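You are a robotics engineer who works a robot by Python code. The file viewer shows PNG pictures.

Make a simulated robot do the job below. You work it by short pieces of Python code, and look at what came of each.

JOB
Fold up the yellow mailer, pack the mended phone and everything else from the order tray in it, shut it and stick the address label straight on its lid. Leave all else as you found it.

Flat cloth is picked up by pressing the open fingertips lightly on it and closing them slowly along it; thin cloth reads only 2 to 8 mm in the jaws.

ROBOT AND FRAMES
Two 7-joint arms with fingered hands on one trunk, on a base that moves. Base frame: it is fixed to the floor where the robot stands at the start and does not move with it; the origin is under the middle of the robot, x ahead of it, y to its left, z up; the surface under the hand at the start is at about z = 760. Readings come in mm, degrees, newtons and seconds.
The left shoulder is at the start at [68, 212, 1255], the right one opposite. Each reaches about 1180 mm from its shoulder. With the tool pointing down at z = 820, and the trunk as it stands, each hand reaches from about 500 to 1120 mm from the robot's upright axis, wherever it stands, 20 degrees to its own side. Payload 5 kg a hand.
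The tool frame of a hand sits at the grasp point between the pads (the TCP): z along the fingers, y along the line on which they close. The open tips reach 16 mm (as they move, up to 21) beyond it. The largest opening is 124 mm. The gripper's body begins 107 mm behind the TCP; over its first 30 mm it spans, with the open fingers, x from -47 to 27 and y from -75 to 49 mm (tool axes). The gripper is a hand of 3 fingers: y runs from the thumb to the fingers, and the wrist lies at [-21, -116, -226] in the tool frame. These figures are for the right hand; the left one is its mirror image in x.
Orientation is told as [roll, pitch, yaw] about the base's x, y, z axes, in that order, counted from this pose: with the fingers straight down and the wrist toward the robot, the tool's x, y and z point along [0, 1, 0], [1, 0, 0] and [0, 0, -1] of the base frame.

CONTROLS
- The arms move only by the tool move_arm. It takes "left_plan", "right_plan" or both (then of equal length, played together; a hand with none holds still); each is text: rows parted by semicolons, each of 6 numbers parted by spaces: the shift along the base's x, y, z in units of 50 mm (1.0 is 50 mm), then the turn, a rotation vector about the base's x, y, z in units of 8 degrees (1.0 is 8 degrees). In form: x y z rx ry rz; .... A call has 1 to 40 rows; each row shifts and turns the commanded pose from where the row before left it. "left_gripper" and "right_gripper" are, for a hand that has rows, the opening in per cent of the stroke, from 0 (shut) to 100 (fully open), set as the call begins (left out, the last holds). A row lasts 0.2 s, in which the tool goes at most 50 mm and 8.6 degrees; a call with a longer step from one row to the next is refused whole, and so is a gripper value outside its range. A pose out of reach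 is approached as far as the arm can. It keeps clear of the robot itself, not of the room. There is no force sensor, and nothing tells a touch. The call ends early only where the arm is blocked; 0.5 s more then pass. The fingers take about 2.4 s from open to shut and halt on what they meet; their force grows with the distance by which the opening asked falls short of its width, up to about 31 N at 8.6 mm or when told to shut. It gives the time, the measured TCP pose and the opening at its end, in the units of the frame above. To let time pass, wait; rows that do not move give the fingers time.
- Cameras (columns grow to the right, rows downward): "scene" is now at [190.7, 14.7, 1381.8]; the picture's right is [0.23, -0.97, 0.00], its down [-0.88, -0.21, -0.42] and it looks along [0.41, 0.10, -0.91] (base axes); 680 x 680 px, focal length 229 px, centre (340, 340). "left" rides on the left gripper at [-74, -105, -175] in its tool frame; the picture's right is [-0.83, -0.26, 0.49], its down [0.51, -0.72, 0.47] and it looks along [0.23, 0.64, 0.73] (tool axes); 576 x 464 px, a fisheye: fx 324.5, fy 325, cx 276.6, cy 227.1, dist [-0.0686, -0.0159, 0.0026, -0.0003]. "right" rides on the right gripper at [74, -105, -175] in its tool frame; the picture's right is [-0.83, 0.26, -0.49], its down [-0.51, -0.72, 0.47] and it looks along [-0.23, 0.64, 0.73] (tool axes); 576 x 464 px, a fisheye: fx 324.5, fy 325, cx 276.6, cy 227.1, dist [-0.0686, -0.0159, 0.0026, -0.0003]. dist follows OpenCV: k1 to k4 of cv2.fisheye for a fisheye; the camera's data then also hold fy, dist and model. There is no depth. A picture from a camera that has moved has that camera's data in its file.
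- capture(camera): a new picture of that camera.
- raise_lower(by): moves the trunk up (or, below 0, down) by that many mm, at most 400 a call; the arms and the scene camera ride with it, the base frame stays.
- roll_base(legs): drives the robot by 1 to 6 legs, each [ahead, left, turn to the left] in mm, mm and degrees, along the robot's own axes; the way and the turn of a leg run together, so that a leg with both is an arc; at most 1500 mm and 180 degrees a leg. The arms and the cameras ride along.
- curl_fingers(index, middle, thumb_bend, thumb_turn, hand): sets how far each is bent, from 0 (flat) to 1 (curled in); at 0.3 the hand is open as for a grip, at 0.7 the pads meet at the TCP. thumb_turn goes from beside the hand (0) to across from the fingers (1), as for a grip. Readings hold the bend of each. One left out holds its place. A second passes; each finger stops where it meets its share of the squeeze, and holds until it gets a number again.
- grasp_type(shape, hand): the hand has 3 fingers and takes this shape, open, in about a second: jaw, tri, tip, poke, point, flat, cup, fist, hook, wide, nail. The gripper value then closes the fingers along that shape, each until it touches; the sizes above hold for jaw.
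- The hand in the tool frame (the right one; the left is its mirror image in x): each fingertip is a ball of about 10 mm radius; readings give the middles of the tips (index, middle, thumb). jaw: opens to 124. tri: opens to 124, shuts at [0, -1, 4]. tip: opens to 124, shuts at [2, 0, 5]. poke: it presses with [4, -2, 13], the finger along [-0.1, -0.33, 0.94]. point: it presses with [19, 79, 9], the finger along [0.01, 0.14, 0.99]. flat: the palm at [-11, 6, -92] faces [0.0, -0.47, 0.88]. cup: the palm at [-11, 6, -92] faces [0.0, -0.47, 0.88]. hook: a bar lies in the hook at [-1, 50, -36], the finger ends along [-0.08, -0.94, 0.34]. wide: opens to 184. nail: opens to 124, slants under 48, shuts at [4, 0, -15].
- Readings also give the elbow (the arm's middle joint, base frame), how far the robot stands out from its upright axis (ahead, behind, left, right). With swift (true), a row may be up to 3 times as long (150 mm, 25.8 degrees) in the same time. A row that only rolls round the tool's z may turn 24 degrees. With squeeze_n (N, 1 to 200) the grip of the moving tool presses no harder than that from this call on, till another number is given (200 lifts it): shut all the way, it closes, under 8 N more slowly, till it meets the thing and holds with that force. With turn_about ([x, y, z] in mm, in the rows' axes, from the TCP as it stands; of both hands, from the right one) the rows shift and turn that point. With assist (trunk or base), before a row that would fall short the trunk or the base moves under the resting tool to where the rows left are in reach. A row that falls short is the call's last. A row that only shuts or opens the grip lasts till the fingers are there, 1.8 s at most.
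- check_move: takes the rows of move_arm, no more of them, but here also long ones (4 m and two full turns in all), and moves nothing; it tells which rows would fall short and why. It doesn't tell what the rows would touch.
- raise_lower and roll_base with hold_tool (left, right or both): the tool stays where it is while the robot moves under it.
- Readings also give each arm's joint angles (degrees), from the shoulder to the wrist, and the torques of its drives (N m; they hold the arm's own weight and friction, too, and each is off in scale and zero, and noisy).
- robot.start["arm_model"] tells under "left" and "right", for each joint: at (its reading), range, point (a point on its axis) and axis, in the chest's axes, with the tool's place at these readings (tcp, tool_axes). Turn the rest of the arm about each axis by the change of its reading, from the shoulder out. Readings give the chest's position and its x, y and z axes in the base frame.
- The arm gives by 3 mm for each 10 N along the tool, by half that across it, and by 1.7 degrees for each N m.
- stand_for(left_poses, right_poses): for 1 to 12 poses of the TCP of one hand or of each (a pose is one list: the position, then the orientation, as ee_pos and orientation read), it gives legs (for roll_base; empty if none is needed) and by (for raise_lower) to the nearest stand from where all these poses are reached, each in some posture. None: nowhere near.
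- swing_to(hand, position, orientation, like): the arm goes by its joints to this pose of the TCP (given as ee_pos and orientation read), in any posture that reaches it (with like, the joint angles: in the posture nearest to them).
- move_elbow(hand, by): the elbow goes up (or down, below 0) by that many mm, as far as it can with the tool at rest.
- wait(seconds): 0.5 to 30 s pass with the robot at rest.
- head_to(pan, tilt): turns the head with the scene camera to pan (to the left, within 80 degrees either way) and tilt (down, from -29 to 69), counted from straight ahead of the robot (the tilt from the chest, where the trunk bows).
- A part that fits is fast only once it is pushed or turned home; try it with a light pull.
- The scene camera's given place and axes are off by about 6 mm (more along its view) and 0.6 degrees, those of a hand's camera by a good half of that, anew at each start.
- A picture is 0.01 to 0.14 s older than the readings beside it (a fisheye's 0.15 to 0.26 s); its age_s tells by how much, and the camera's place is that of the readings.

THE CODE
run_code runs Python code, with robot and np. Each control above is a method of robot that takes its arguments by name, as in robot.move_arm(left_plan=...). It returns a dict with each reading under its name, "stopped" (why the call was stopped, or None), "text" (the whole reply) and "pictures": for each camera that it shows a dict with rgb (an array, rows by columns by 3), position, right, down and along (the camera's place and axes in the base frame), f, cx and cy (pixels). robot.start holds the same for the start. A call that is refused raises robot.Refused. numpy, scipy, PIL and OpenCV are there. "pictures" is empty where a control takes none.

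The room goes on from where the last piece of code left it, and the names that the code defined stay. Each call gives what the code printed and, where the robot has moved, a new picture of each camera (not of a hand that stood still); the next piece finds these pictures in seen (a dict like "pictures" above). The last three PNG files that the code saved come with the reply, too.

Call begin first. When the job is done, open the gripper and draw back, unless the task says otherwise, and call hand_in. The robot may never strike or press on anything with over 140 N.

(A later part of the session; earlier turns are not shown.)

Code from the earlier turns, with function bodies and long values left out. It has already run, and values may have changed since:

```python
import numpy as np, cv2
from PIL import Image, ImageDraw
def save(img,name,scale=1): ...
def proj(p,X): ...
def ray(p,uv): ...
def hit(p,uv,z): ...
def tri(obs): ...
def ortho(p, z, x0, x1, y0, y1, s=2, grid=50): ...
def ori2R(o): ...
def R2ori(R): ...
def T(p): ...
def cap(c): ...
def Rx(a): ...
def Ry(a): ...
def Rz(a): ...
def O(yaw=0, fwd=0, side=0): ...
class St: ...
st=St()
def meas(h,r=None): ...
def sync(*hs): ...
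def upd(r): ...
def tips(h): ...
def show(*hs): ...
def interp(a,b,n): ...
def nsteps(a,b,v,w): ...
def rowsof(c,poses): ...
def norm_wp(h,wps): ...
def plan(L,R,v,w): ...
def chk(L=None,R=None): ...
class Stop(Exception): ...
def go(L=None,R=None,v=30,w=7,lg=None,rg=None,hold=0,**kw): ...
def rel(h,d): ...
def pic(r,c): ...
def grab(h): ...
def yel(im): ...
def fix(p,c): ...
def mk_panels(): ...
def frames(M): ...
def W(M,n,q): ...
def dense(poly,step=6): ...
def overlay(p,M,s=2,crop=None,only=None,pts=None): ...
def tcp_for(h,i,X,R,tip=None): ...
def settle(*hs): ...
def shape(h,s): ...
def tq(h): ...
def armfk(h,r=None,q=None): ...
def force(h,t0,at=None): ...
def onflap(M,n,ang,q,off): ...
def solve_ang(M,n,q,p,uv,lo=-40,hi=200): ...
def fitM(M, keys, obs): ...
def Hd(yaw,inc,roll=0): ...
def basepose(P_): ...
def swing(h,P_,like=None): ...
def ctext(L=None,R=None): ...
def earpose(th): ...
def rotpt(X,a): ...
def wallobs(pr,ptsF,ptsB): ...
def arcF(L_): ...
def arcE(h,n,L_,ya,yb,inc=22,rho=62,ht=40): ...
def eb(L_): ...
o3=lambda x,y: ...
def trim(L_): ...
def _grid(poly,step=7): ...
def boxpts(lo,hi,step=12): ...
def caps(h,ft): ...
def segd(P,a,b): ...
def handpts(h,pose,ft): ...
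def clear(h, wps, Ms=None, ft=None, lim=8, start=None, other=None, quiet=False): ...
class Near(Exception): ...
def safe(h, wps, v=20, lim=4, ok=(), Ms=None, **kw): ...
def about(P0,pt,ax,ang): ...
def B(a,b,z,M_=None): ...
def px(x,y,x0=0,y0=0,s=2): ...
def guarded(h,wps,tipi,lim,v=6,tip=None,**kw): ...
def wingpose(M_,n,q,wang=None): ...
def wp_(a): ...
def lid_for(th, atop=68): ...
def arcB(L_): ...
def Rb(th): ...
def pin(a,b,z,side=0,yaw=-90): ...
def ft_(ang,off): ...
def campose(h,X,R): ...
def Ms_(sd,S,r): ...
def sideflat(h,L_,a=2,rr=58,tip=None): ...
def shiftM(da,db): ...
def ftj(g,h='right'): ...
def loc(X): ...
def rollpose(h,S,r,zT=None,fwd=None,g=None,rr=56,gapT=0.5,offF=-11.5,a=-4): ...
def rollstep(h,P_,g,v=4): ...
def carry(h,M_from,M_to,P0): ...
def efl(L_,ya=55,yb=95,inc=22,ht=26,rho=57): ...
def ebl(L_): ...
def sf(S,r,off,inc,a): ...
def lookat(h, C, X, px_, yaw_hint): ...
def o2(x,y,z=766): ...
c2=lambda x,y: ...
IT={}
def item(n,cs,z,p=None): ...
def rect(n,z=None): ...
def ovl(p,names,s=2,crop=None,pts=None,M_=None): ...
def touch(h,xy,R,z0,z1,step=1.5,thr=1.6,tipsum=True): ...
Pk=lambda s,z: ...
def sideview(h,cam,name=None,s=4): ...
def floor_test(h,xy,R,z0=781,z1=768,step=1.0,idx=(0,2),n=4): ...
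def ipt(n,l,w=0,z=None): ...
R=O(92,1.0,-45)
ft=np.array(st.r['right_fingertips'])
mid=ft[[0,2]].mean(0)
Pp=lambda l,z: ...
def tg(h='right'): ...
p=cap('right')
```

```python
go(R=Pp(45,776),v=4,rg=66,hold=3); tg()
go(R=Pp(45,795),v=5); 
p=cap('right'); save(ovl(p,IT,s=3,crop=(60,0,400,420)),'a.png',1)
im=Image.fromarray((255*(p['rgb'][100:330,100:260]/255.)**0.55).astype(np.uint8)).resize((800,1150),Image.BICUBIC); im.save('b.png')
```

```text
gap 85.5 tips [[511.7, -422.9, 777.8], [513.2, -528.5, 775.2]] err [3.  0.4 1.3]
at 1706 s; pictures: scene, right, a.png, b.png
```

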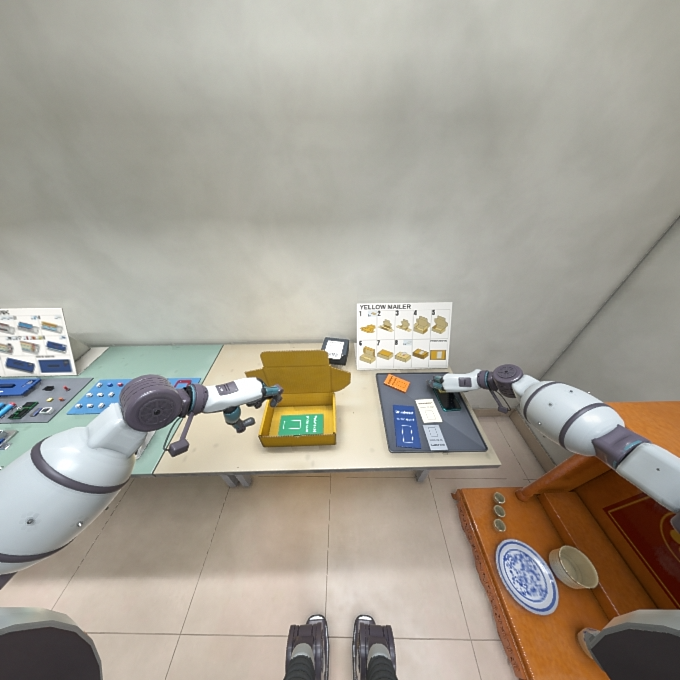

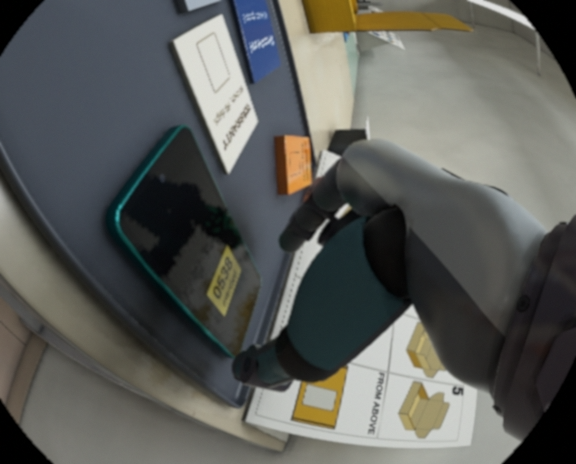

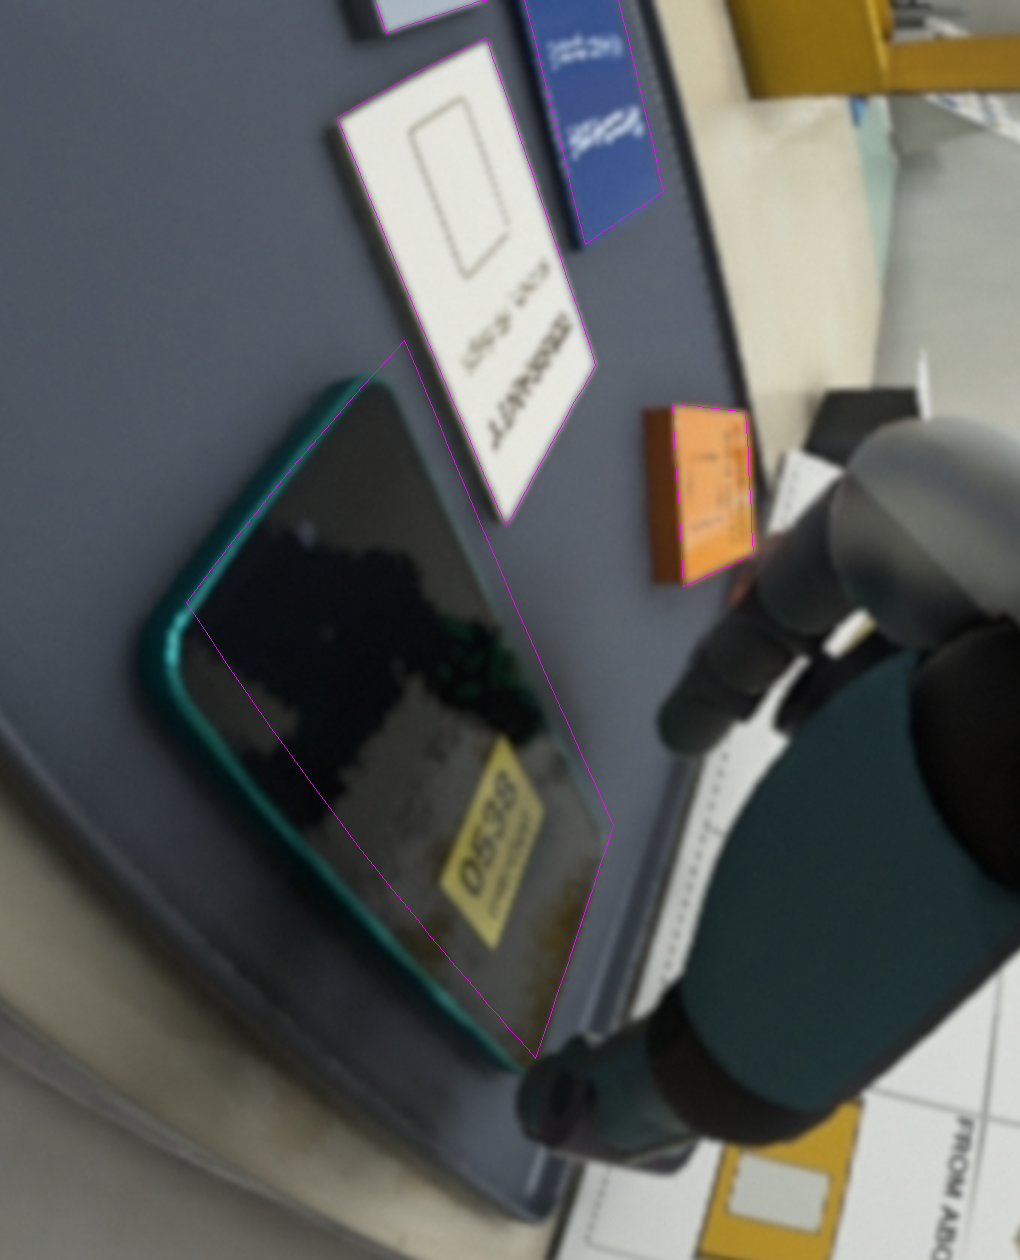

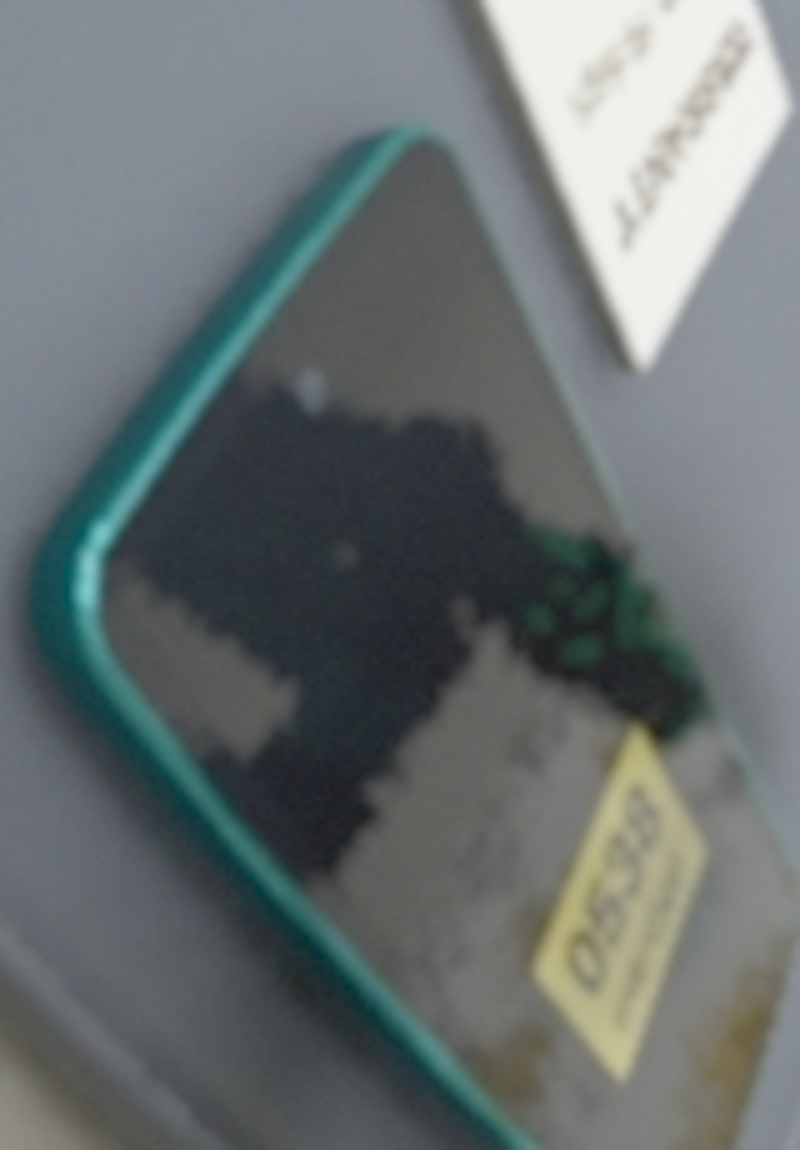

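```python
safe('right',[Pp(45,850),((450,-440,880),O(50,5,-15)),((400,-380,900),O(0,0))],v=20,lim=6,ok=('tray',))
r=shape('right','hook'); print(r['text'])
for g in (100,75,50,25):
    go(R=rel('right',[0,0,0]),rg=g,hold=5,squeeze_n=200); print(g,st.r['right_fingertips'],st.r['right_finger_gap'],{k:v for k,v in st.r.items() if 'right' in k and ('bend' in k or 'curl' in k)})
go(R=rel('right',[0,0,0]),rg=100,hold=7); show('right')
p=cap('scene'); save(np.array(ortho(p,769,200,620,-580,-180,2.5)),'c.png',1)
```

```text
clock: 1712.2
left_ee_pos: [171.7, 216.0, 999.9]
left_orientation: [0.0, -14.9, -31.4]
left_finger_gap: 47.9
left_shape: nail
left_bend: [0.64, 0.93, 0.44, 1.0]
left_fingertips: [[-3.0, 34.3, -14.8], [13.4, -3.7, -56.7], [-2.5, -35.3, -16.8]]
left_joint angles: [2.7, 50.8, -4.7, 133.4, 65.8, -58.2, -14.9]
left_joint torques: [18.32, 16.55, 9.75, 13.73, 0.62, 1.44, 0.08]
left_elbow: [-377.6, 427.2, 1069.2]
right_ee_pos: [503.0, -229.7, 901.1]
right_orientation: [-0.1, 0.1, 19.1]
right_finger_gap: 40.1
right_shape: hook
right_bend: [0.59, 0.51, 0.76, 0.16]
right_fingertips: [[10.8, 42.0, -20.1], [-14.0, 46.3, -11.8], [62.2, 59.8, -52.4]]
right_joint angles: [48.2, 62.9, -60.1, 110.4, 35.8, -57.5, 53.5]
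right_joint torques: [28.05, 20.72, 18.4, 6.79, -0.8, 1.01, 0.24]
right_elbow: [168.6, -657.2, 1197.1]
trunk travel left (down, up): [-558.0, 5.0]
robot x, y, heading: [-201.0, -128.9, 19.0]
stands out: [733.0, 260.0, 678.0, 715.0]
chest position: [-215.3, -129.5, 1377.8]
chest axes: [[0.9372, 0.3198, -0.1393], [-0.3229, 0.9464, 0.0], [0.1318, 0.045, 0.9903]]
head pan, tilt: [0.0, 40.0]
100 [[10.8, 42.0, -20.1], [-14.0, 46.3, -11.8], [61.8, 59.3, -52.1]] 40.1 {'right_bend': [0.59, 0.52, 0.77, 0.13]}
75 [[10.4, 25.7, -28.9], [-13.7, 28.7, -21.6], [60.8, 59.2, -52.6]] 30.2 {'right_bend': [0.74, 0.71, 0.79, 0.13]}
50 [[11.5, 14.1, -39.1], [-14.4, 16.1, -33.4], [61.9, 59.4, -50.9]] 20.2 {'right_bend': [0.81, 0.79, 0.75, 0.13]}
25 [[10.4, 5.9, -51.4], [-13.3, 8.4, -48.5], [61.2, 58.4, -51.6]] 9.9 {'right_bend': [0.88, 0.86, 0.78, 0.13]}
right pos [ 400.8 -380.9  901. ] err [ 0.8 -0.9  1. ] rerr [-0.1  0.1  0.1] gap 39.9 tips [[443.5, -369.5, 921.0], [447.5, -395.1, 912.9], [459.2, -319.6, 952.4]] q [48.2, 62.9, -60.1, 110.4, 35.8, -57.5, 53.5] elb [ -54.5 -676.3 1197.1]
at 1722 s; pictures: scene, right, c.png
```

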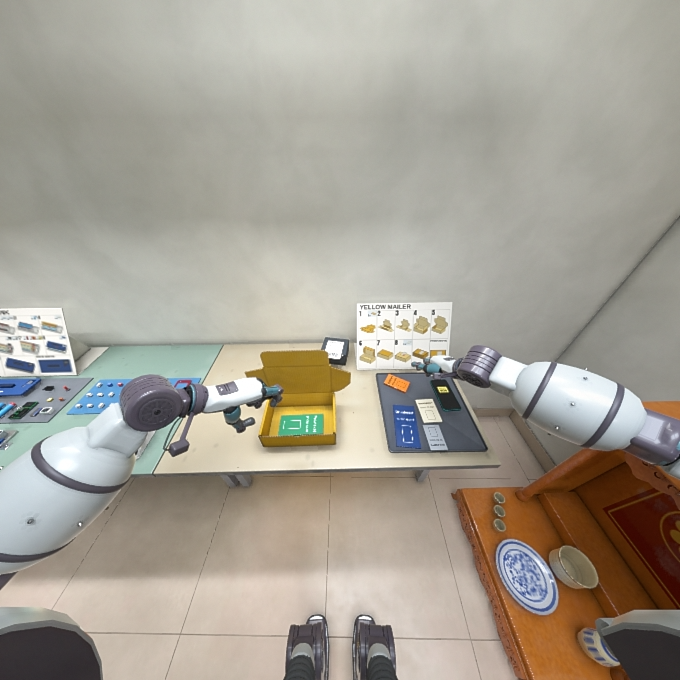

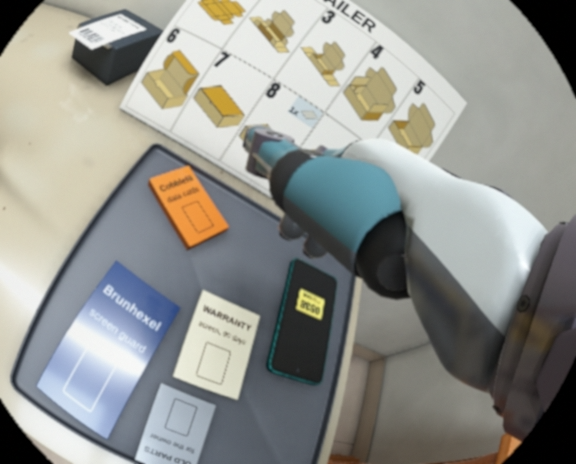

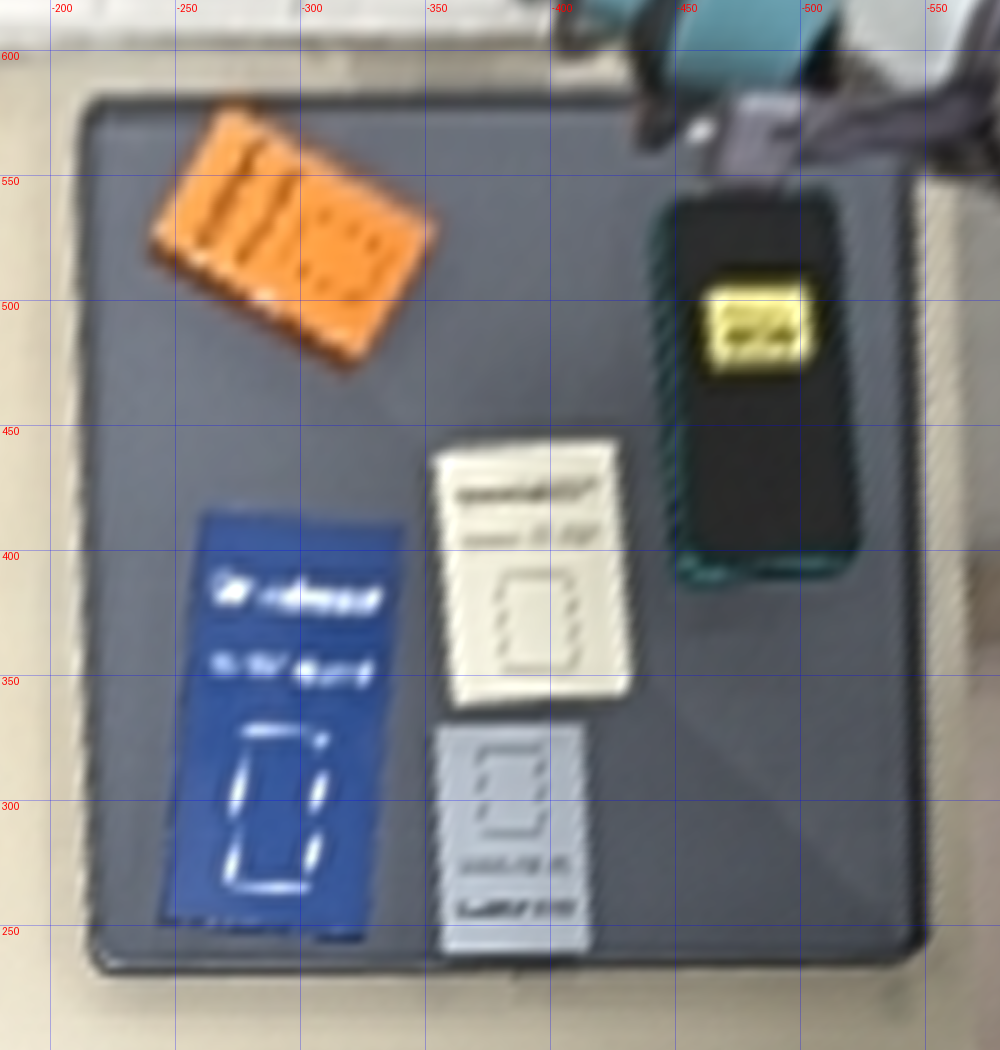

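```python
shape('right','nail'); go(R=rel('right',[0,0,0]),rg=36,hold=9); print(st.r['right_fingertips'],st.r['right_bend'])
r=upd(robot.curl_fingers(thumb_bend=0.45,thumb_turn=0.1,hand='right')); go(R=rel('right',[0,0,0]),hold=3); print(st.r['right_fingertips'],st.r['right_bend'],st.r['right_shape'])
NI=np.array(st.r['right_fingertips'][0]); show('right')
def tdown(h,xy,R,tip,i=0,z0=781,z1=764,step=1.0,thr=1.5):
    # lower fingertip i until it stands on something; gives commanded and measured height
    k=h[0].upper(); P=lambda z:(np.r_[xy,z]-R@tip,R)
    go(**{k:P(z0+8)},v=8); go(**{k:P(z0)},v=4,hold=1); z=z0; log=[(z,round(tips(h)[i,2],1))]; es=[log[0][1]-z]
    while z>z1:
        z-=step; go(**{k:P(z)},v=3); t=tips(h)[i,2]; log.append((z,round(t,1))); e=t-z
        if e-np.median(es[:4])>thr and len(es)>1 and es[-1]-np.median(es[:4])>thr*0.4: break
        es.append(e)
    print('down',[(a,float(b)) for a,b in log]); return z
```

```text
[[2.3, 31.8, -14.6], [-12.9, -4.0, -55.9], [1.6, -33.3, -16.1]] [0.66, 0.93, 0.47, 1.0]
[[2.3, 31.8, -14.6], [-12.9, -4.0, -55.9], [34.8, -47.7, -0.8]] [0.66, 0.93, 0.37, 0.9] fingers
right pos [ 400.8 -380.9  901. ] err [ 0.8 -0.9  1. ] rerr [-0.1  0.1  0.1] gap 71.8 tips [[432.6, -378.6, 915.5], [396.9, -393.8, 956.9], [353.1, -346.2, 901.8]] q [48.2, 62.9, -60.1, 110.4, 35.8, -57.5, 53.5] elb [ -54.2 -680.4 1197.6]
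at 1729 s; pictures: scene, right
```

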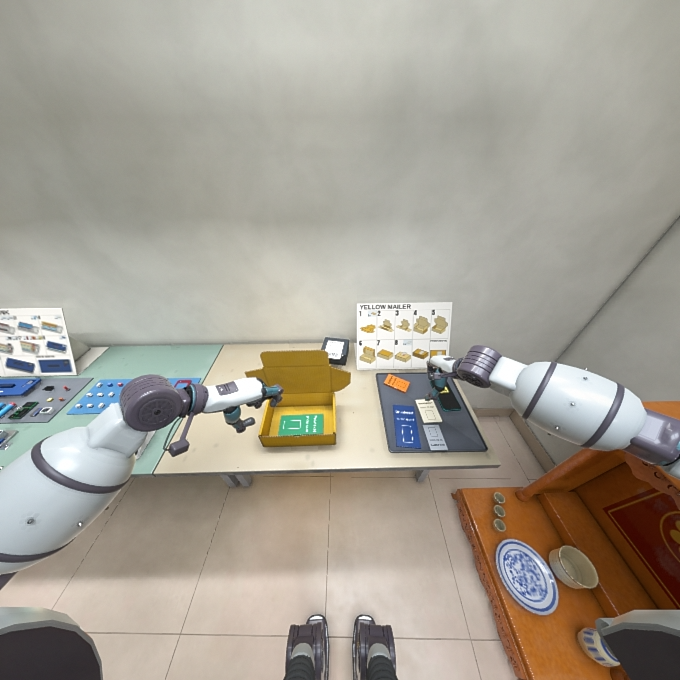

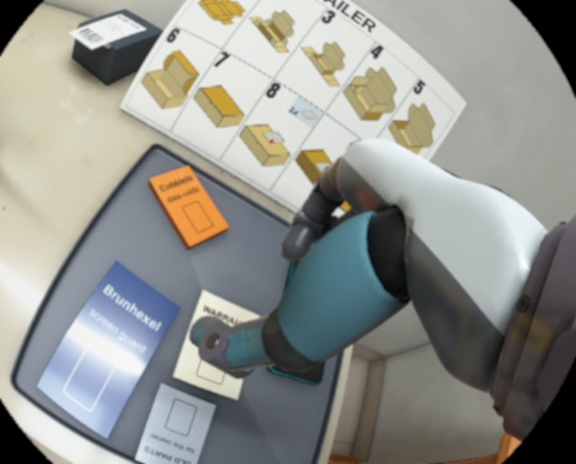

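```python
for tb,tt in ((0.45,0.0),(0.0,0.0),(0.0,1.0),(0.3,1.0),(0.45,1.0),(0.1,0.0)):
    r=upd(robot.curl_fingers(thumb_bend=tb,thumb_turn=tt,hand='right')); go(R=rel('right',[0,0,0]),hold=3); print(tb,tt,st.r['right_fingertips'],st.r['right_bend'])
```

```text
0.45 0.0 [[2.3, 31.8, -14.6], [-12.9, -4.0, -55.9], [61.8, -62.2, -8.6]] [0.66, 0.93, 0.34, 0.72]
0.0 0.0 [[2.3, 31.8, -14.6], [-12.9, -4.0, -55.9], [127.0, -66.8, -87.9]] [0.66, 0.93, 0.04, 0.13]
0.0 1.0 [[2.3, 31.8, -14.6], [-12.9, -4.0, -55.9], [12.4, -98.5, -10.4]] [0.66, 0.93, 0.0, 0.91]
0.3 1.0 [[2.3, 31.8, -14.6], [-12.9, -4.0, -55.9], [0.5, -73.6, 1.8]] [0.66, 0.93, 0.33, 0.98]
0.45 1.0 [[2.3, 31.8, -14.6], [-12.9, -4.0, -55.9], [3.1, -51.5, 3.2]] [0.66, 0.93, 0.37, 1.0]
0.1 0.0 [[2.3, 31.8, -14.6], [-12.9, -4.0, -55.9], [86.2, -86.0, -32.1]] [0.66, 0.93, 0.14, 0.51]
at 1744 s; pictures: scene, right
```

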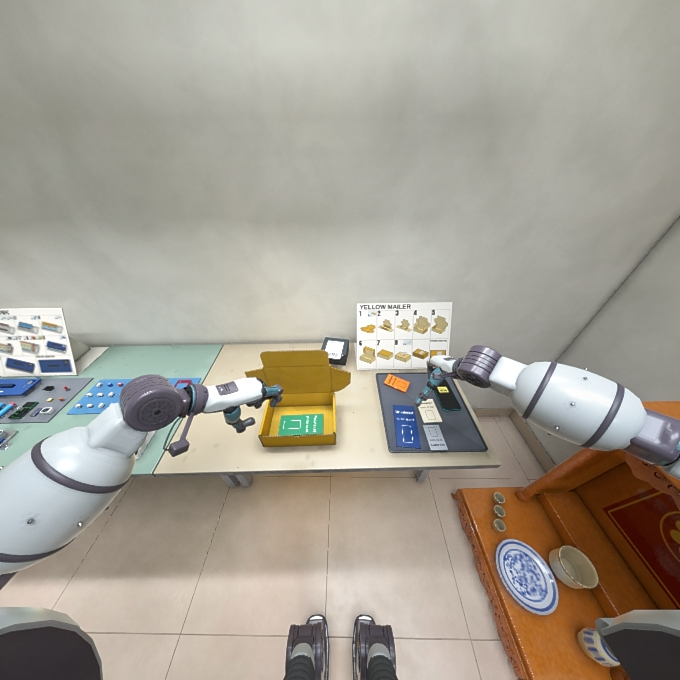

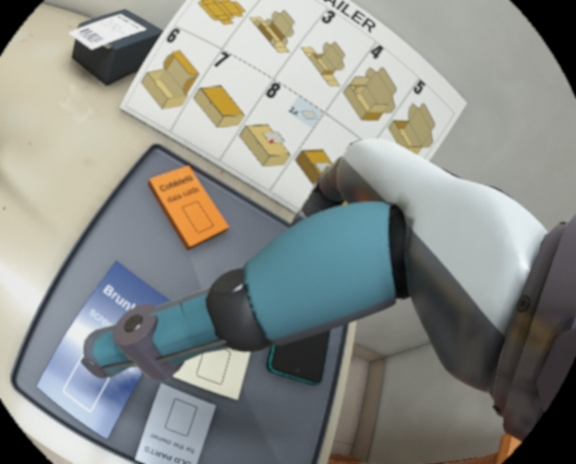

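```python
shape('right','nail'); go(R=rel('right',[0,0,0]),rg=36,hold=10); print(st.r['right_fingertips'],st.r['right_bend'])
NI=np.array(st.r['right_fingertips'][0])
R=O(-2,-3)
xy=ipt('guard',82.6+18,0); print(xy)
safe('right',[tcp_for('right',0,np.r_[xy,815],R)],v=20,lim=6,ok=('tray',))
zc=tdown('right',xy,R,NI); tg()
p=cap('right'); save(ovl(p,IT,s=3,crop=(0,60,400,464),pts=list(tips('right'))),'a.png',1)
```

```text
[[3.6, 32.1, -15.4], [-12.9, -4.0, -55.9], [2.7, -33.3, -16.7]] [0.66, 0.93, 0.47, 1.0]
[ 429.7 -301. ]
down [(781, 782.7), (780.0, 781.7), (779.0, 780.5), (778.0, 779.0), (777.0, 778.0), (776.0, 777.4), (775.0, 776.0), (774.0, 775.6), (773.0, 775.2), (772.0, 774.9), (771.0, 774.9)]
  gap 45.1 tips [[432.8, -301.0, 774.9], [367.5, -299.6, 779.0]] err [ 3.1 -0.   4. ]
at 1759 s; pictures: scene, right, a.png
```

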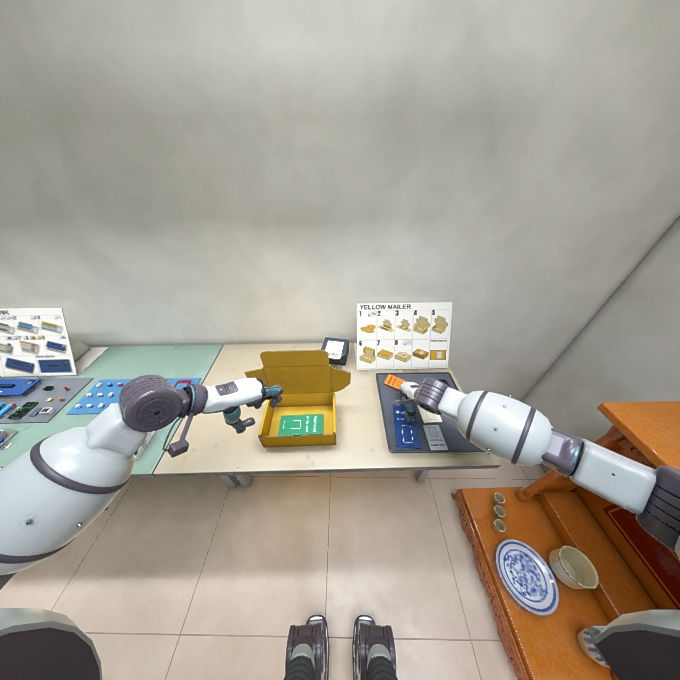

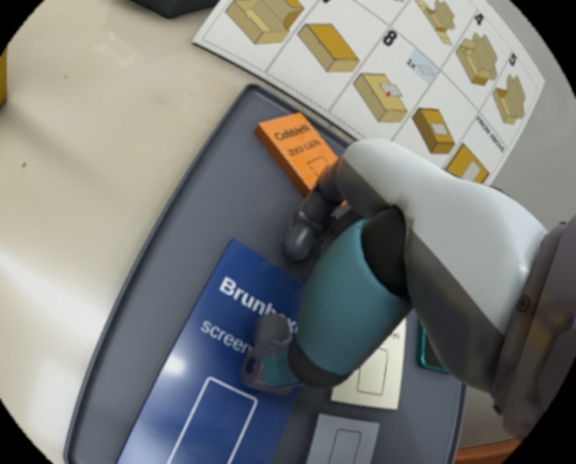

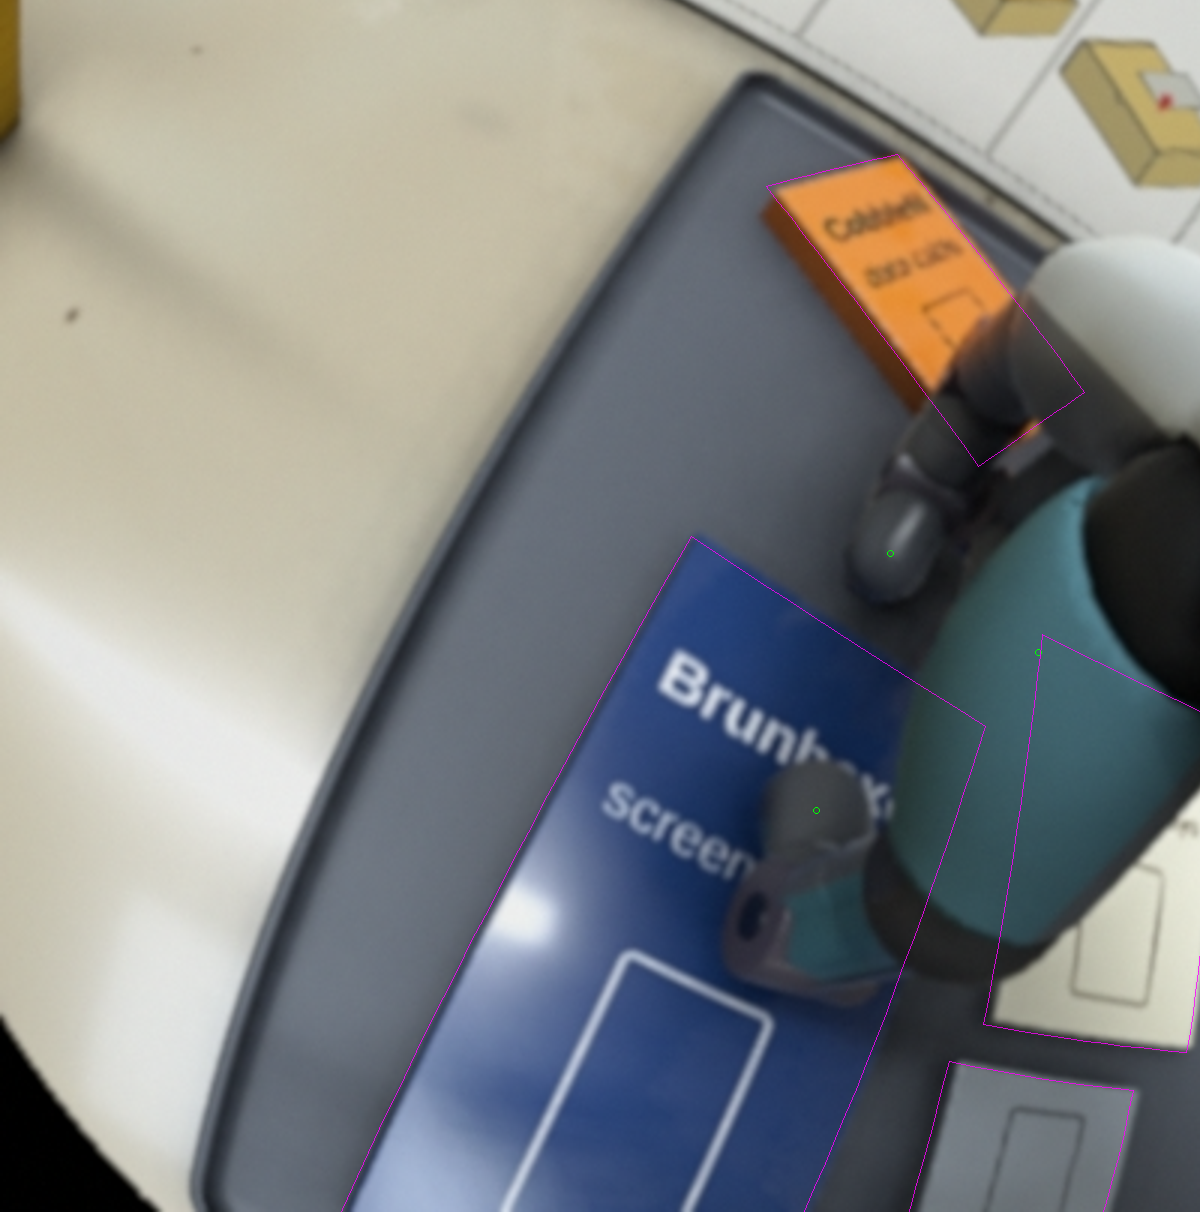

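```python
R=O(-2,-4); PI=lambda u,v,z,R_=None:tcp_for('right',0,(u,v,z),R if R_ is None else R_,NI)
go(R=PI(429,-301,773),v=3,hold=1); tg()
for C,pxl,yh in (((200,-90,860),(450,300),-70),((210,-70,880),(470,280),-60),((180,-100,850),(400,380),-80)):
    pose,s=lookat('left',np.array(C,float),(270,-290,768),pxl,yh); print(pose[0],s)
    w=[((220,20,990),O(-60,25)),pose]; clear('left',w,lim=25); ctext(L=w)
```

```text
gap 44.1 tips [[431.0, -302.1, 775.8], [365.7, -300.9, 781.5]] err [ 1.9 -1.1  3. ]
[ 356.4 -239.4  841. ] [-67.6  52.6   4.5]
left near: {'hand/f0': (-7, 1), 'hand/tip0': (6, 1), 'hand/f1': (19, 1), 'hand/palm': (-4, 1), 'F/wrist': (-8, 1), 'eFR/wrist': (-2, 1), 'SR/wrist': (-3, 1), 'PR/wrist': (-6, 1), 'IR/wrist': (-6, 1)}
every row is in reach
[ 372.  -209.1  840.6] [-60.3  48.1  -0.7]
left near: {'hand/f0': (23, 1), 'F/wrist': (12, 1), 'hand/palm': (24, 1), 'SR/wrist': (24, 1), 'PR/wrist': (21, 1), 'IR/wrist': (21, 1)}
every row is in reach
[ 310.5 -272.8  865.6] [-77.3  62.5   5.1]
left near: {'hand/f0': (-16, 1), 'hand/tip0': (-14, 1), 'hand/f1': (-28, 1), 'hand/tip1': (2, 1), 'hand/palm': (-18, 1), 'F/wrist': (-28, 1), 'eFR/wrist': (-25, 1), 'SR/wrist': (-28, 1), 'PR/wrist': (-29, 1), 'IR/wrist': (-29, 1)}
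every row is in reach
at 1760 s; pictures: scene
```

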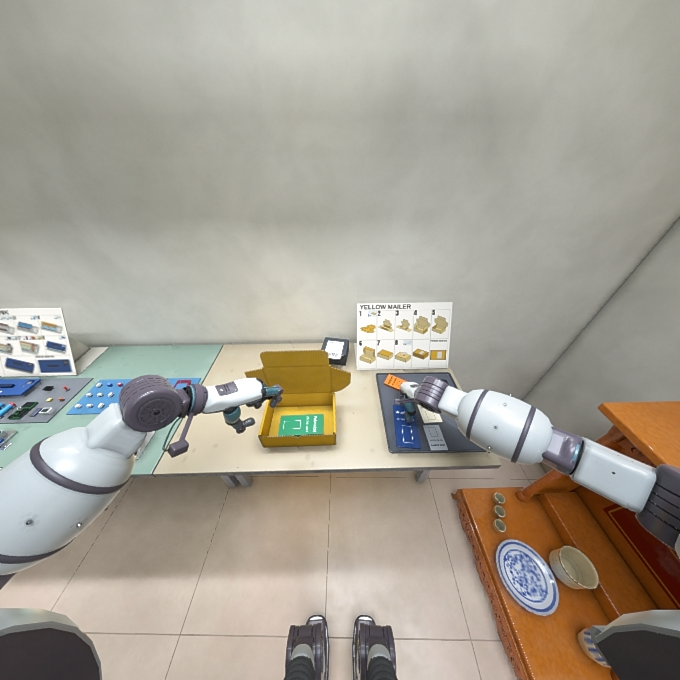

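```python
for C,pxl,yh in (((140,-130,860),(420,300),-45),((130,-100,860),(430,280),-45),((150,-90,880),(430,280),-50)):
    pose,s=lookat('left',np.array(C,float),(290,-290,768),pxl,yh); print(pose[0],s)
    w=[((260,0,990),O(-50,25)),(pose[0]+[0,10,80],pose[1]),pose]; clear('left',w,lim=35); ctext(L=w)
```

```text
[ 336.3 -217.5  829.5] [-44.7  50.3   0.6]
left near: {'hand/tip0': (1, 2), 'hand/f0': (-12, 2), 'hand/f1': (11, 2), 'hand/tip1': (18, 2), 'hand/palm': (1, 2), 'tray/tip2': (34, 2), 'F/wrist': (33, 2), 'eFR/wrist': (34, 2), 'SR/wrist': (34, 2)}
every row is in reach
[ 326.9 -186.5  830.5] [-44.5  50.5   0.8]
left near: {'hand/f0': (7, 2), 'hand/tip0': (11, 2), 'hand/f1': (32, 2), 'hand/palm': (33, 2), 'F/wrist': (30, 2), 'eFR/wrist': (31, 2), 'SR/wrist': (31, 2), 'PR/wrist': (33, 2)}
every row is in reach
[ 336.9 -191.   835.5] [-49.5  46.2   0.9]
left near: {'hand/f0': (6, 2), 'hand/tip0': (13, 2), 'hand/f1': (31, 2), 'hand/palm': (23, 2), 'F/wrist': (32, 2), 'eFR/wrist': (34, 2), 'SR/wrist': (32, 2), 'PR/wrist': (33, 2), 'IR/wrist': (34, 2)}
every row is in reach
at 1760 s; pictures: scene
```

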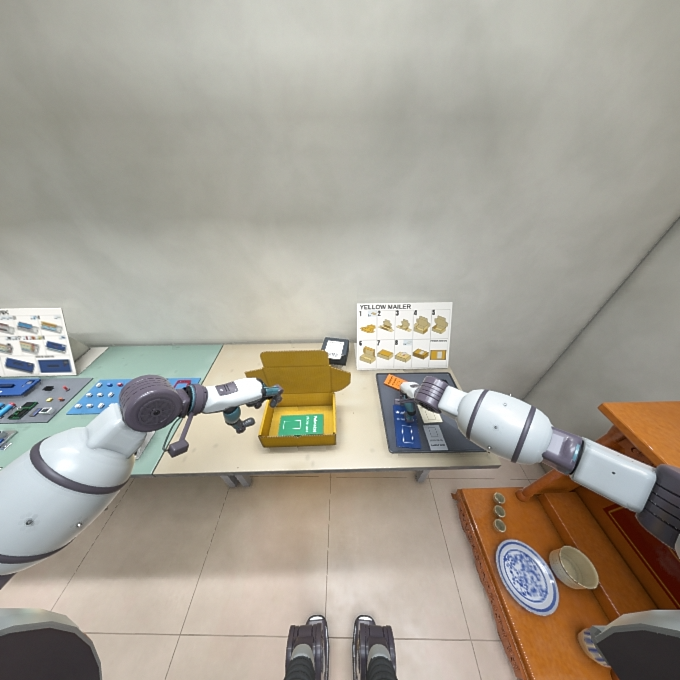

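```python
pose=(np.array([290,-150,825.]),O(-42,48))
w=[((260,20,990),O(-50,25)),((275,-120,930),O(-45,42)),pose]; clear('left',w,lim=35)
safe('left',w,v=25,lim=15); show('left')
pl=cap('left'); pl0=pl; save(ovl(pl,IT,s=2),'a.png',1)
```

```text
left near: {}
left pos [ 292.4 -151.2  827.4] err [ 2.4 -1.2  2.4] rerr [-0.1 -0.1 -0.3] gap 47.9 tips [[299.2, -161.5, 862.8], [268.4, -111.3, 862.5], [264.0, -128.8, 812.3]] q [4.7, 20.1, -36.5, 106.2, 40.5, -6.8, -26.6] elb [-221.7  304.   916.6]
at 1764 s; pictures: scene, left, a.png
```

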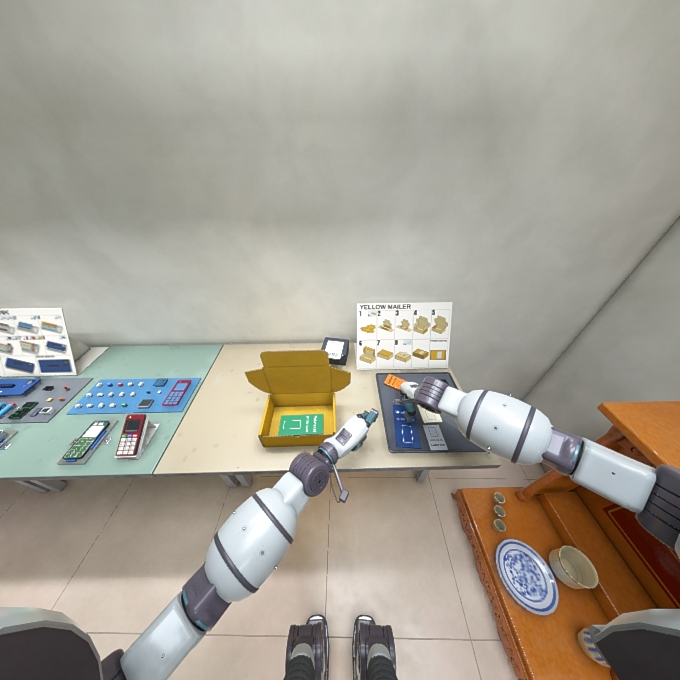

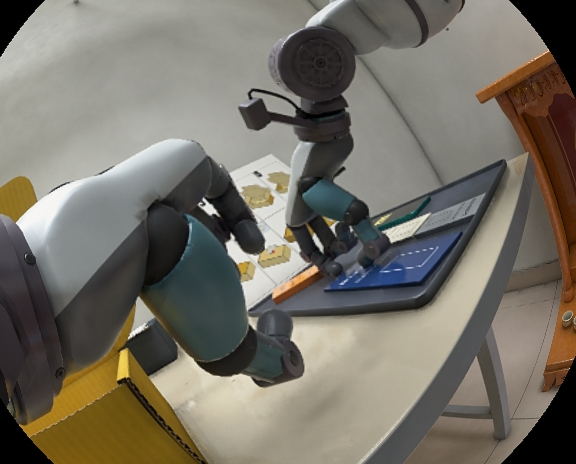

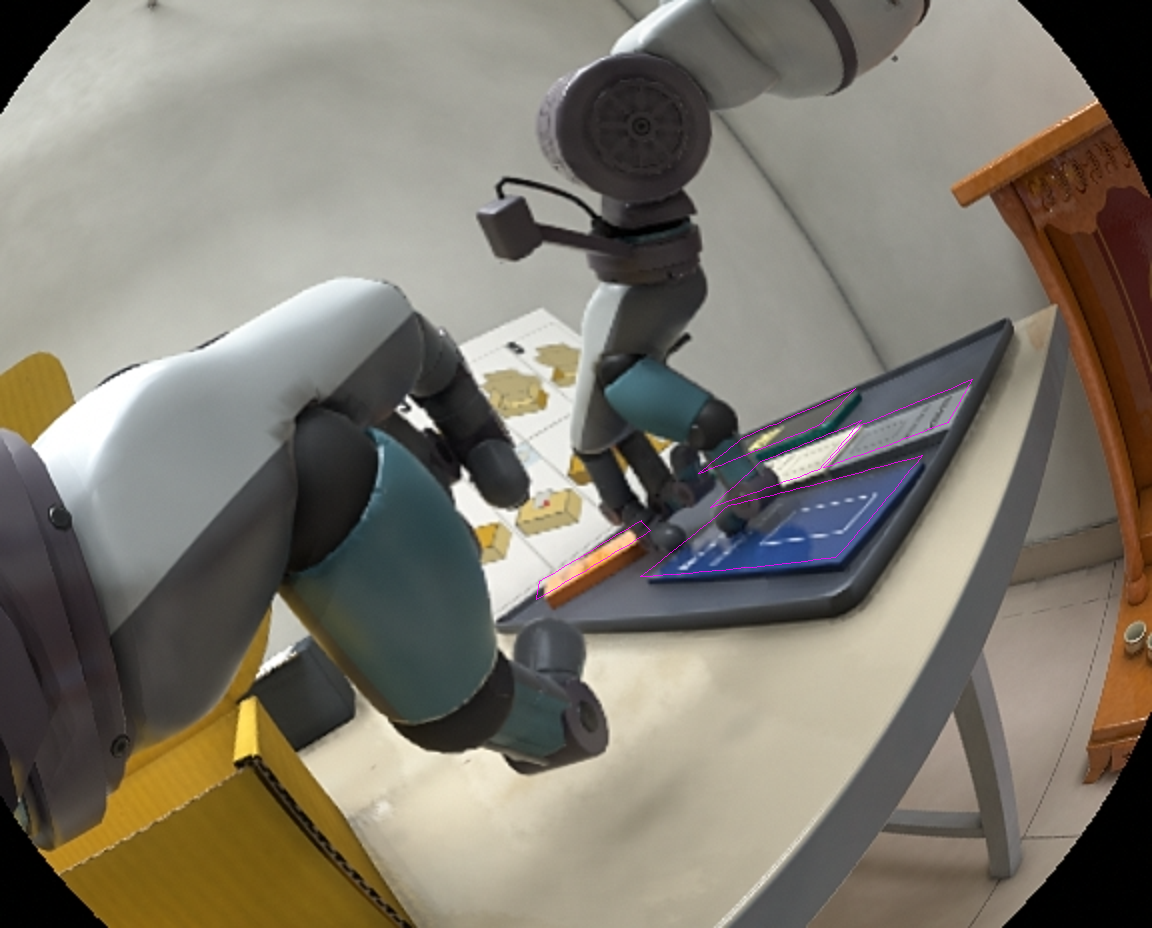

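```python
def crop(p,box,s=4,gam=0.75):
    x0,y0,x1,y1=box
    return np.array(Image.fromarray((255*(p['rgb'][y0:y1,x0:x1]/255.)**gam).astype(np.uint8)).resize(((x1-x0)*s,(y1-y0)*s),Image.BICUBIC))
ims=[];imr=[]
for u in (419,411,404,398):
    go(R=PI(u,-300,773),v=2.5,hold=1); print(u,end=''); tg()
    ims.append(crop(cap('left'),(300,205,500,325),4)); imr.append(crop(cap('right'),(160,190,360,310),4))
save(np.hstack([np.vstack(ims),np.vstack(imr)]),'a.png',1)
```

```text
419  gap 45.7 tips [[421.8, -301.8, 774.6], [357.4, -300.5, 780.9]] err [ 3.2 -0.9  1.6]
411  gap 45.0 tips [[411.7, -302.0, 775.8], [347.3, -300.9, 782.0]] err [ 1.2 -1.2  2.8]
404  gap 45.0 tips [[405.5, -302.9, 774.4], [341.1, -301.7, 780.6]] err [ 2.  -2.1  1.4]
398  gap 45.2 tips [[399.0, -301.6, 774.1], [334.5, -300.4, 780.3]] err [ 1.4 -0.8  1.1]
at 1769 s; pictures: scene, right, a.png
```

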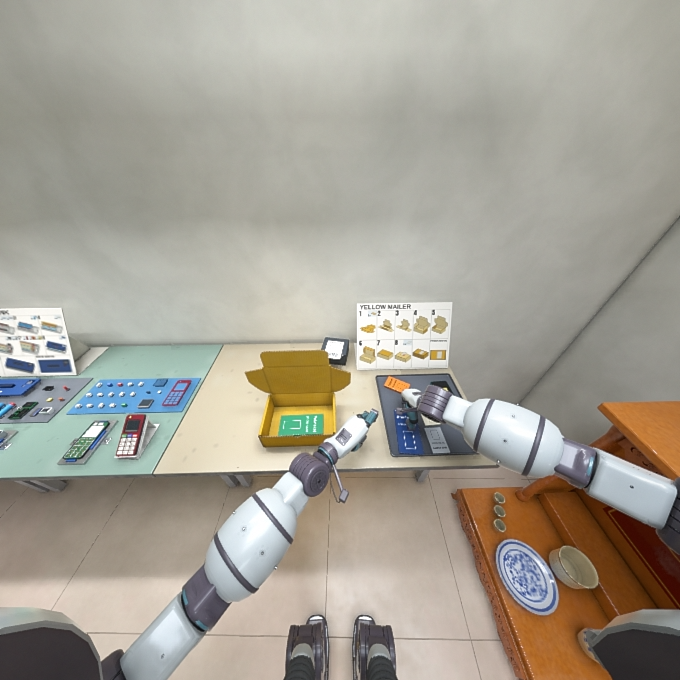

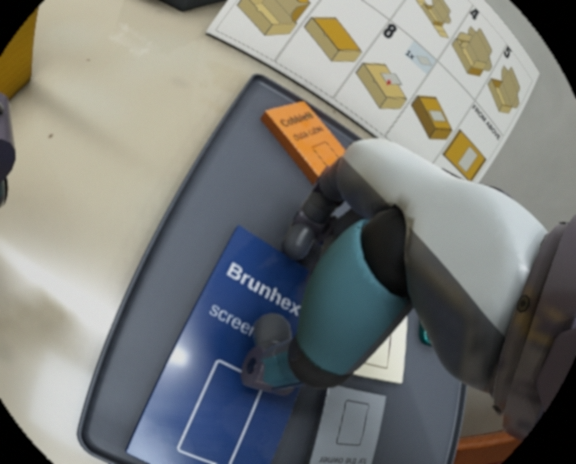

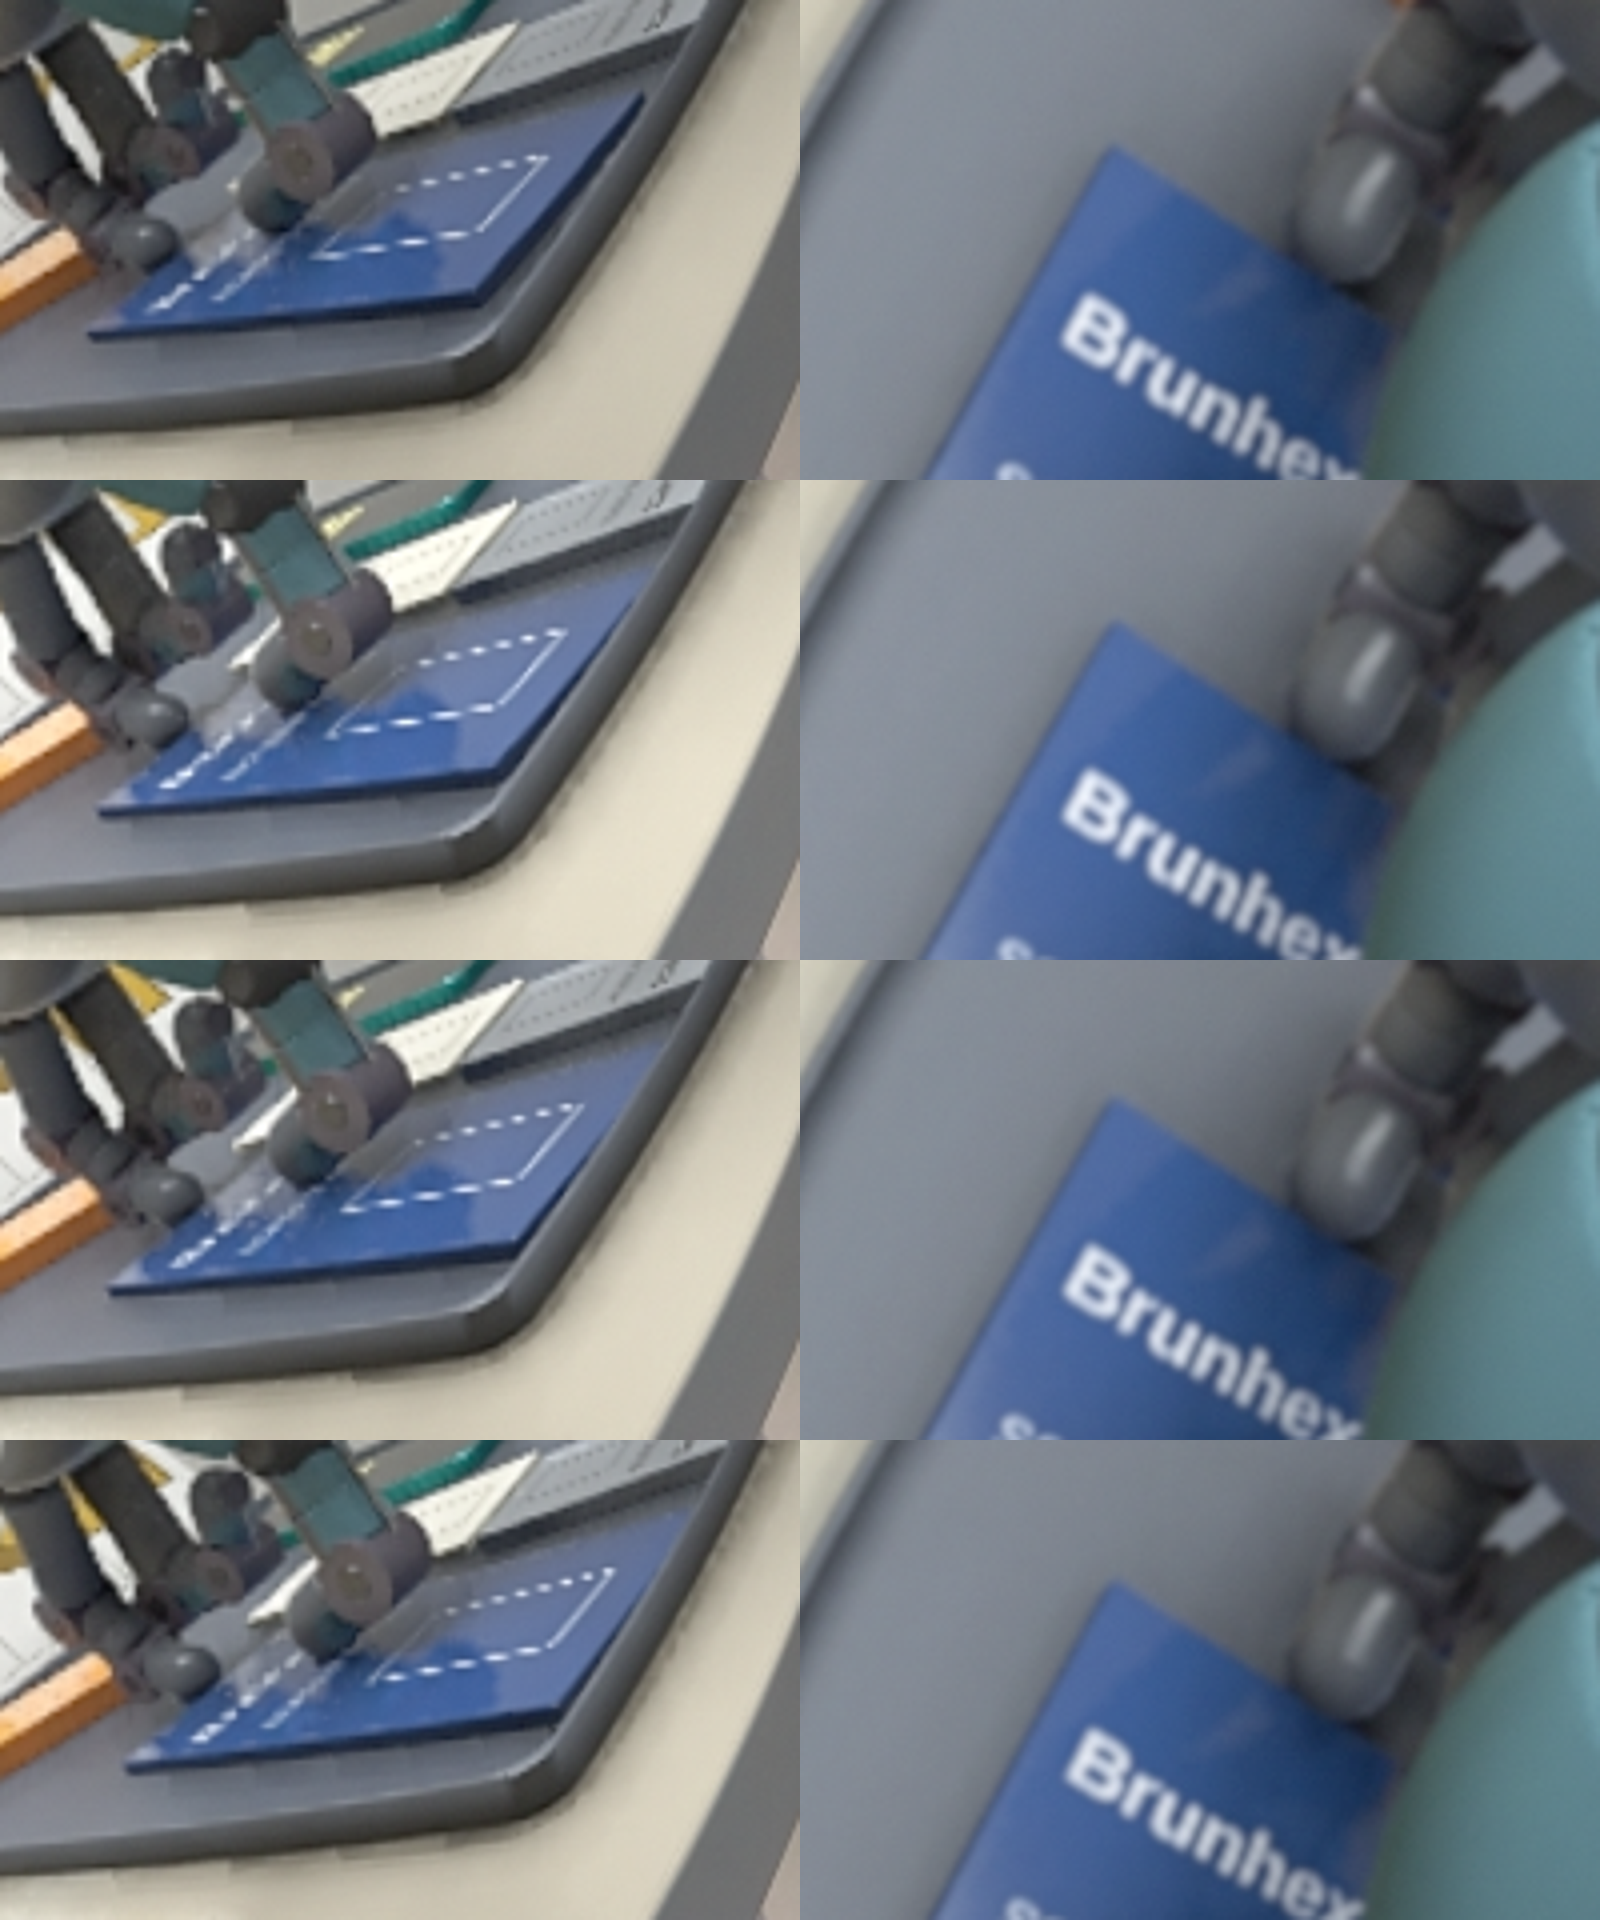

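```python
ims=[];imr=[]
for h_,du in ((3,0.6),(7,1.2),(13,2.2)):
    go(R=PI(398-du,-300,773+h_),v=2,hold=1); print(h_,end=''); tg()
    ims.append(crop(cap('left'),(300,205,500,325),4)); imr.append(crop(cap('right'),(160,190,360,310),4))
save(np.hstack([np.vstack(ims),np.vstack(imr)]),'a.png',1)
```

```text
3  gap 45.0 tips [[399.1, -302.3, 776.5], [334.7, -301.1, 782.8]] err [ 2.1 -1.5  0.5]
7  gap 44.2 tips [[397.5, -302.5, 780.6], [333.1, -301.4, 788.4]] err [ 1.1 -1.8  2.1]
13  gap 45.7 tips [[397.1, -301.0, 786.6], [332.7, -300.6, 793.2]] err [ 1.8 -0.9  0.9]
at 1771 s; pictures: scene, right, a.png
```

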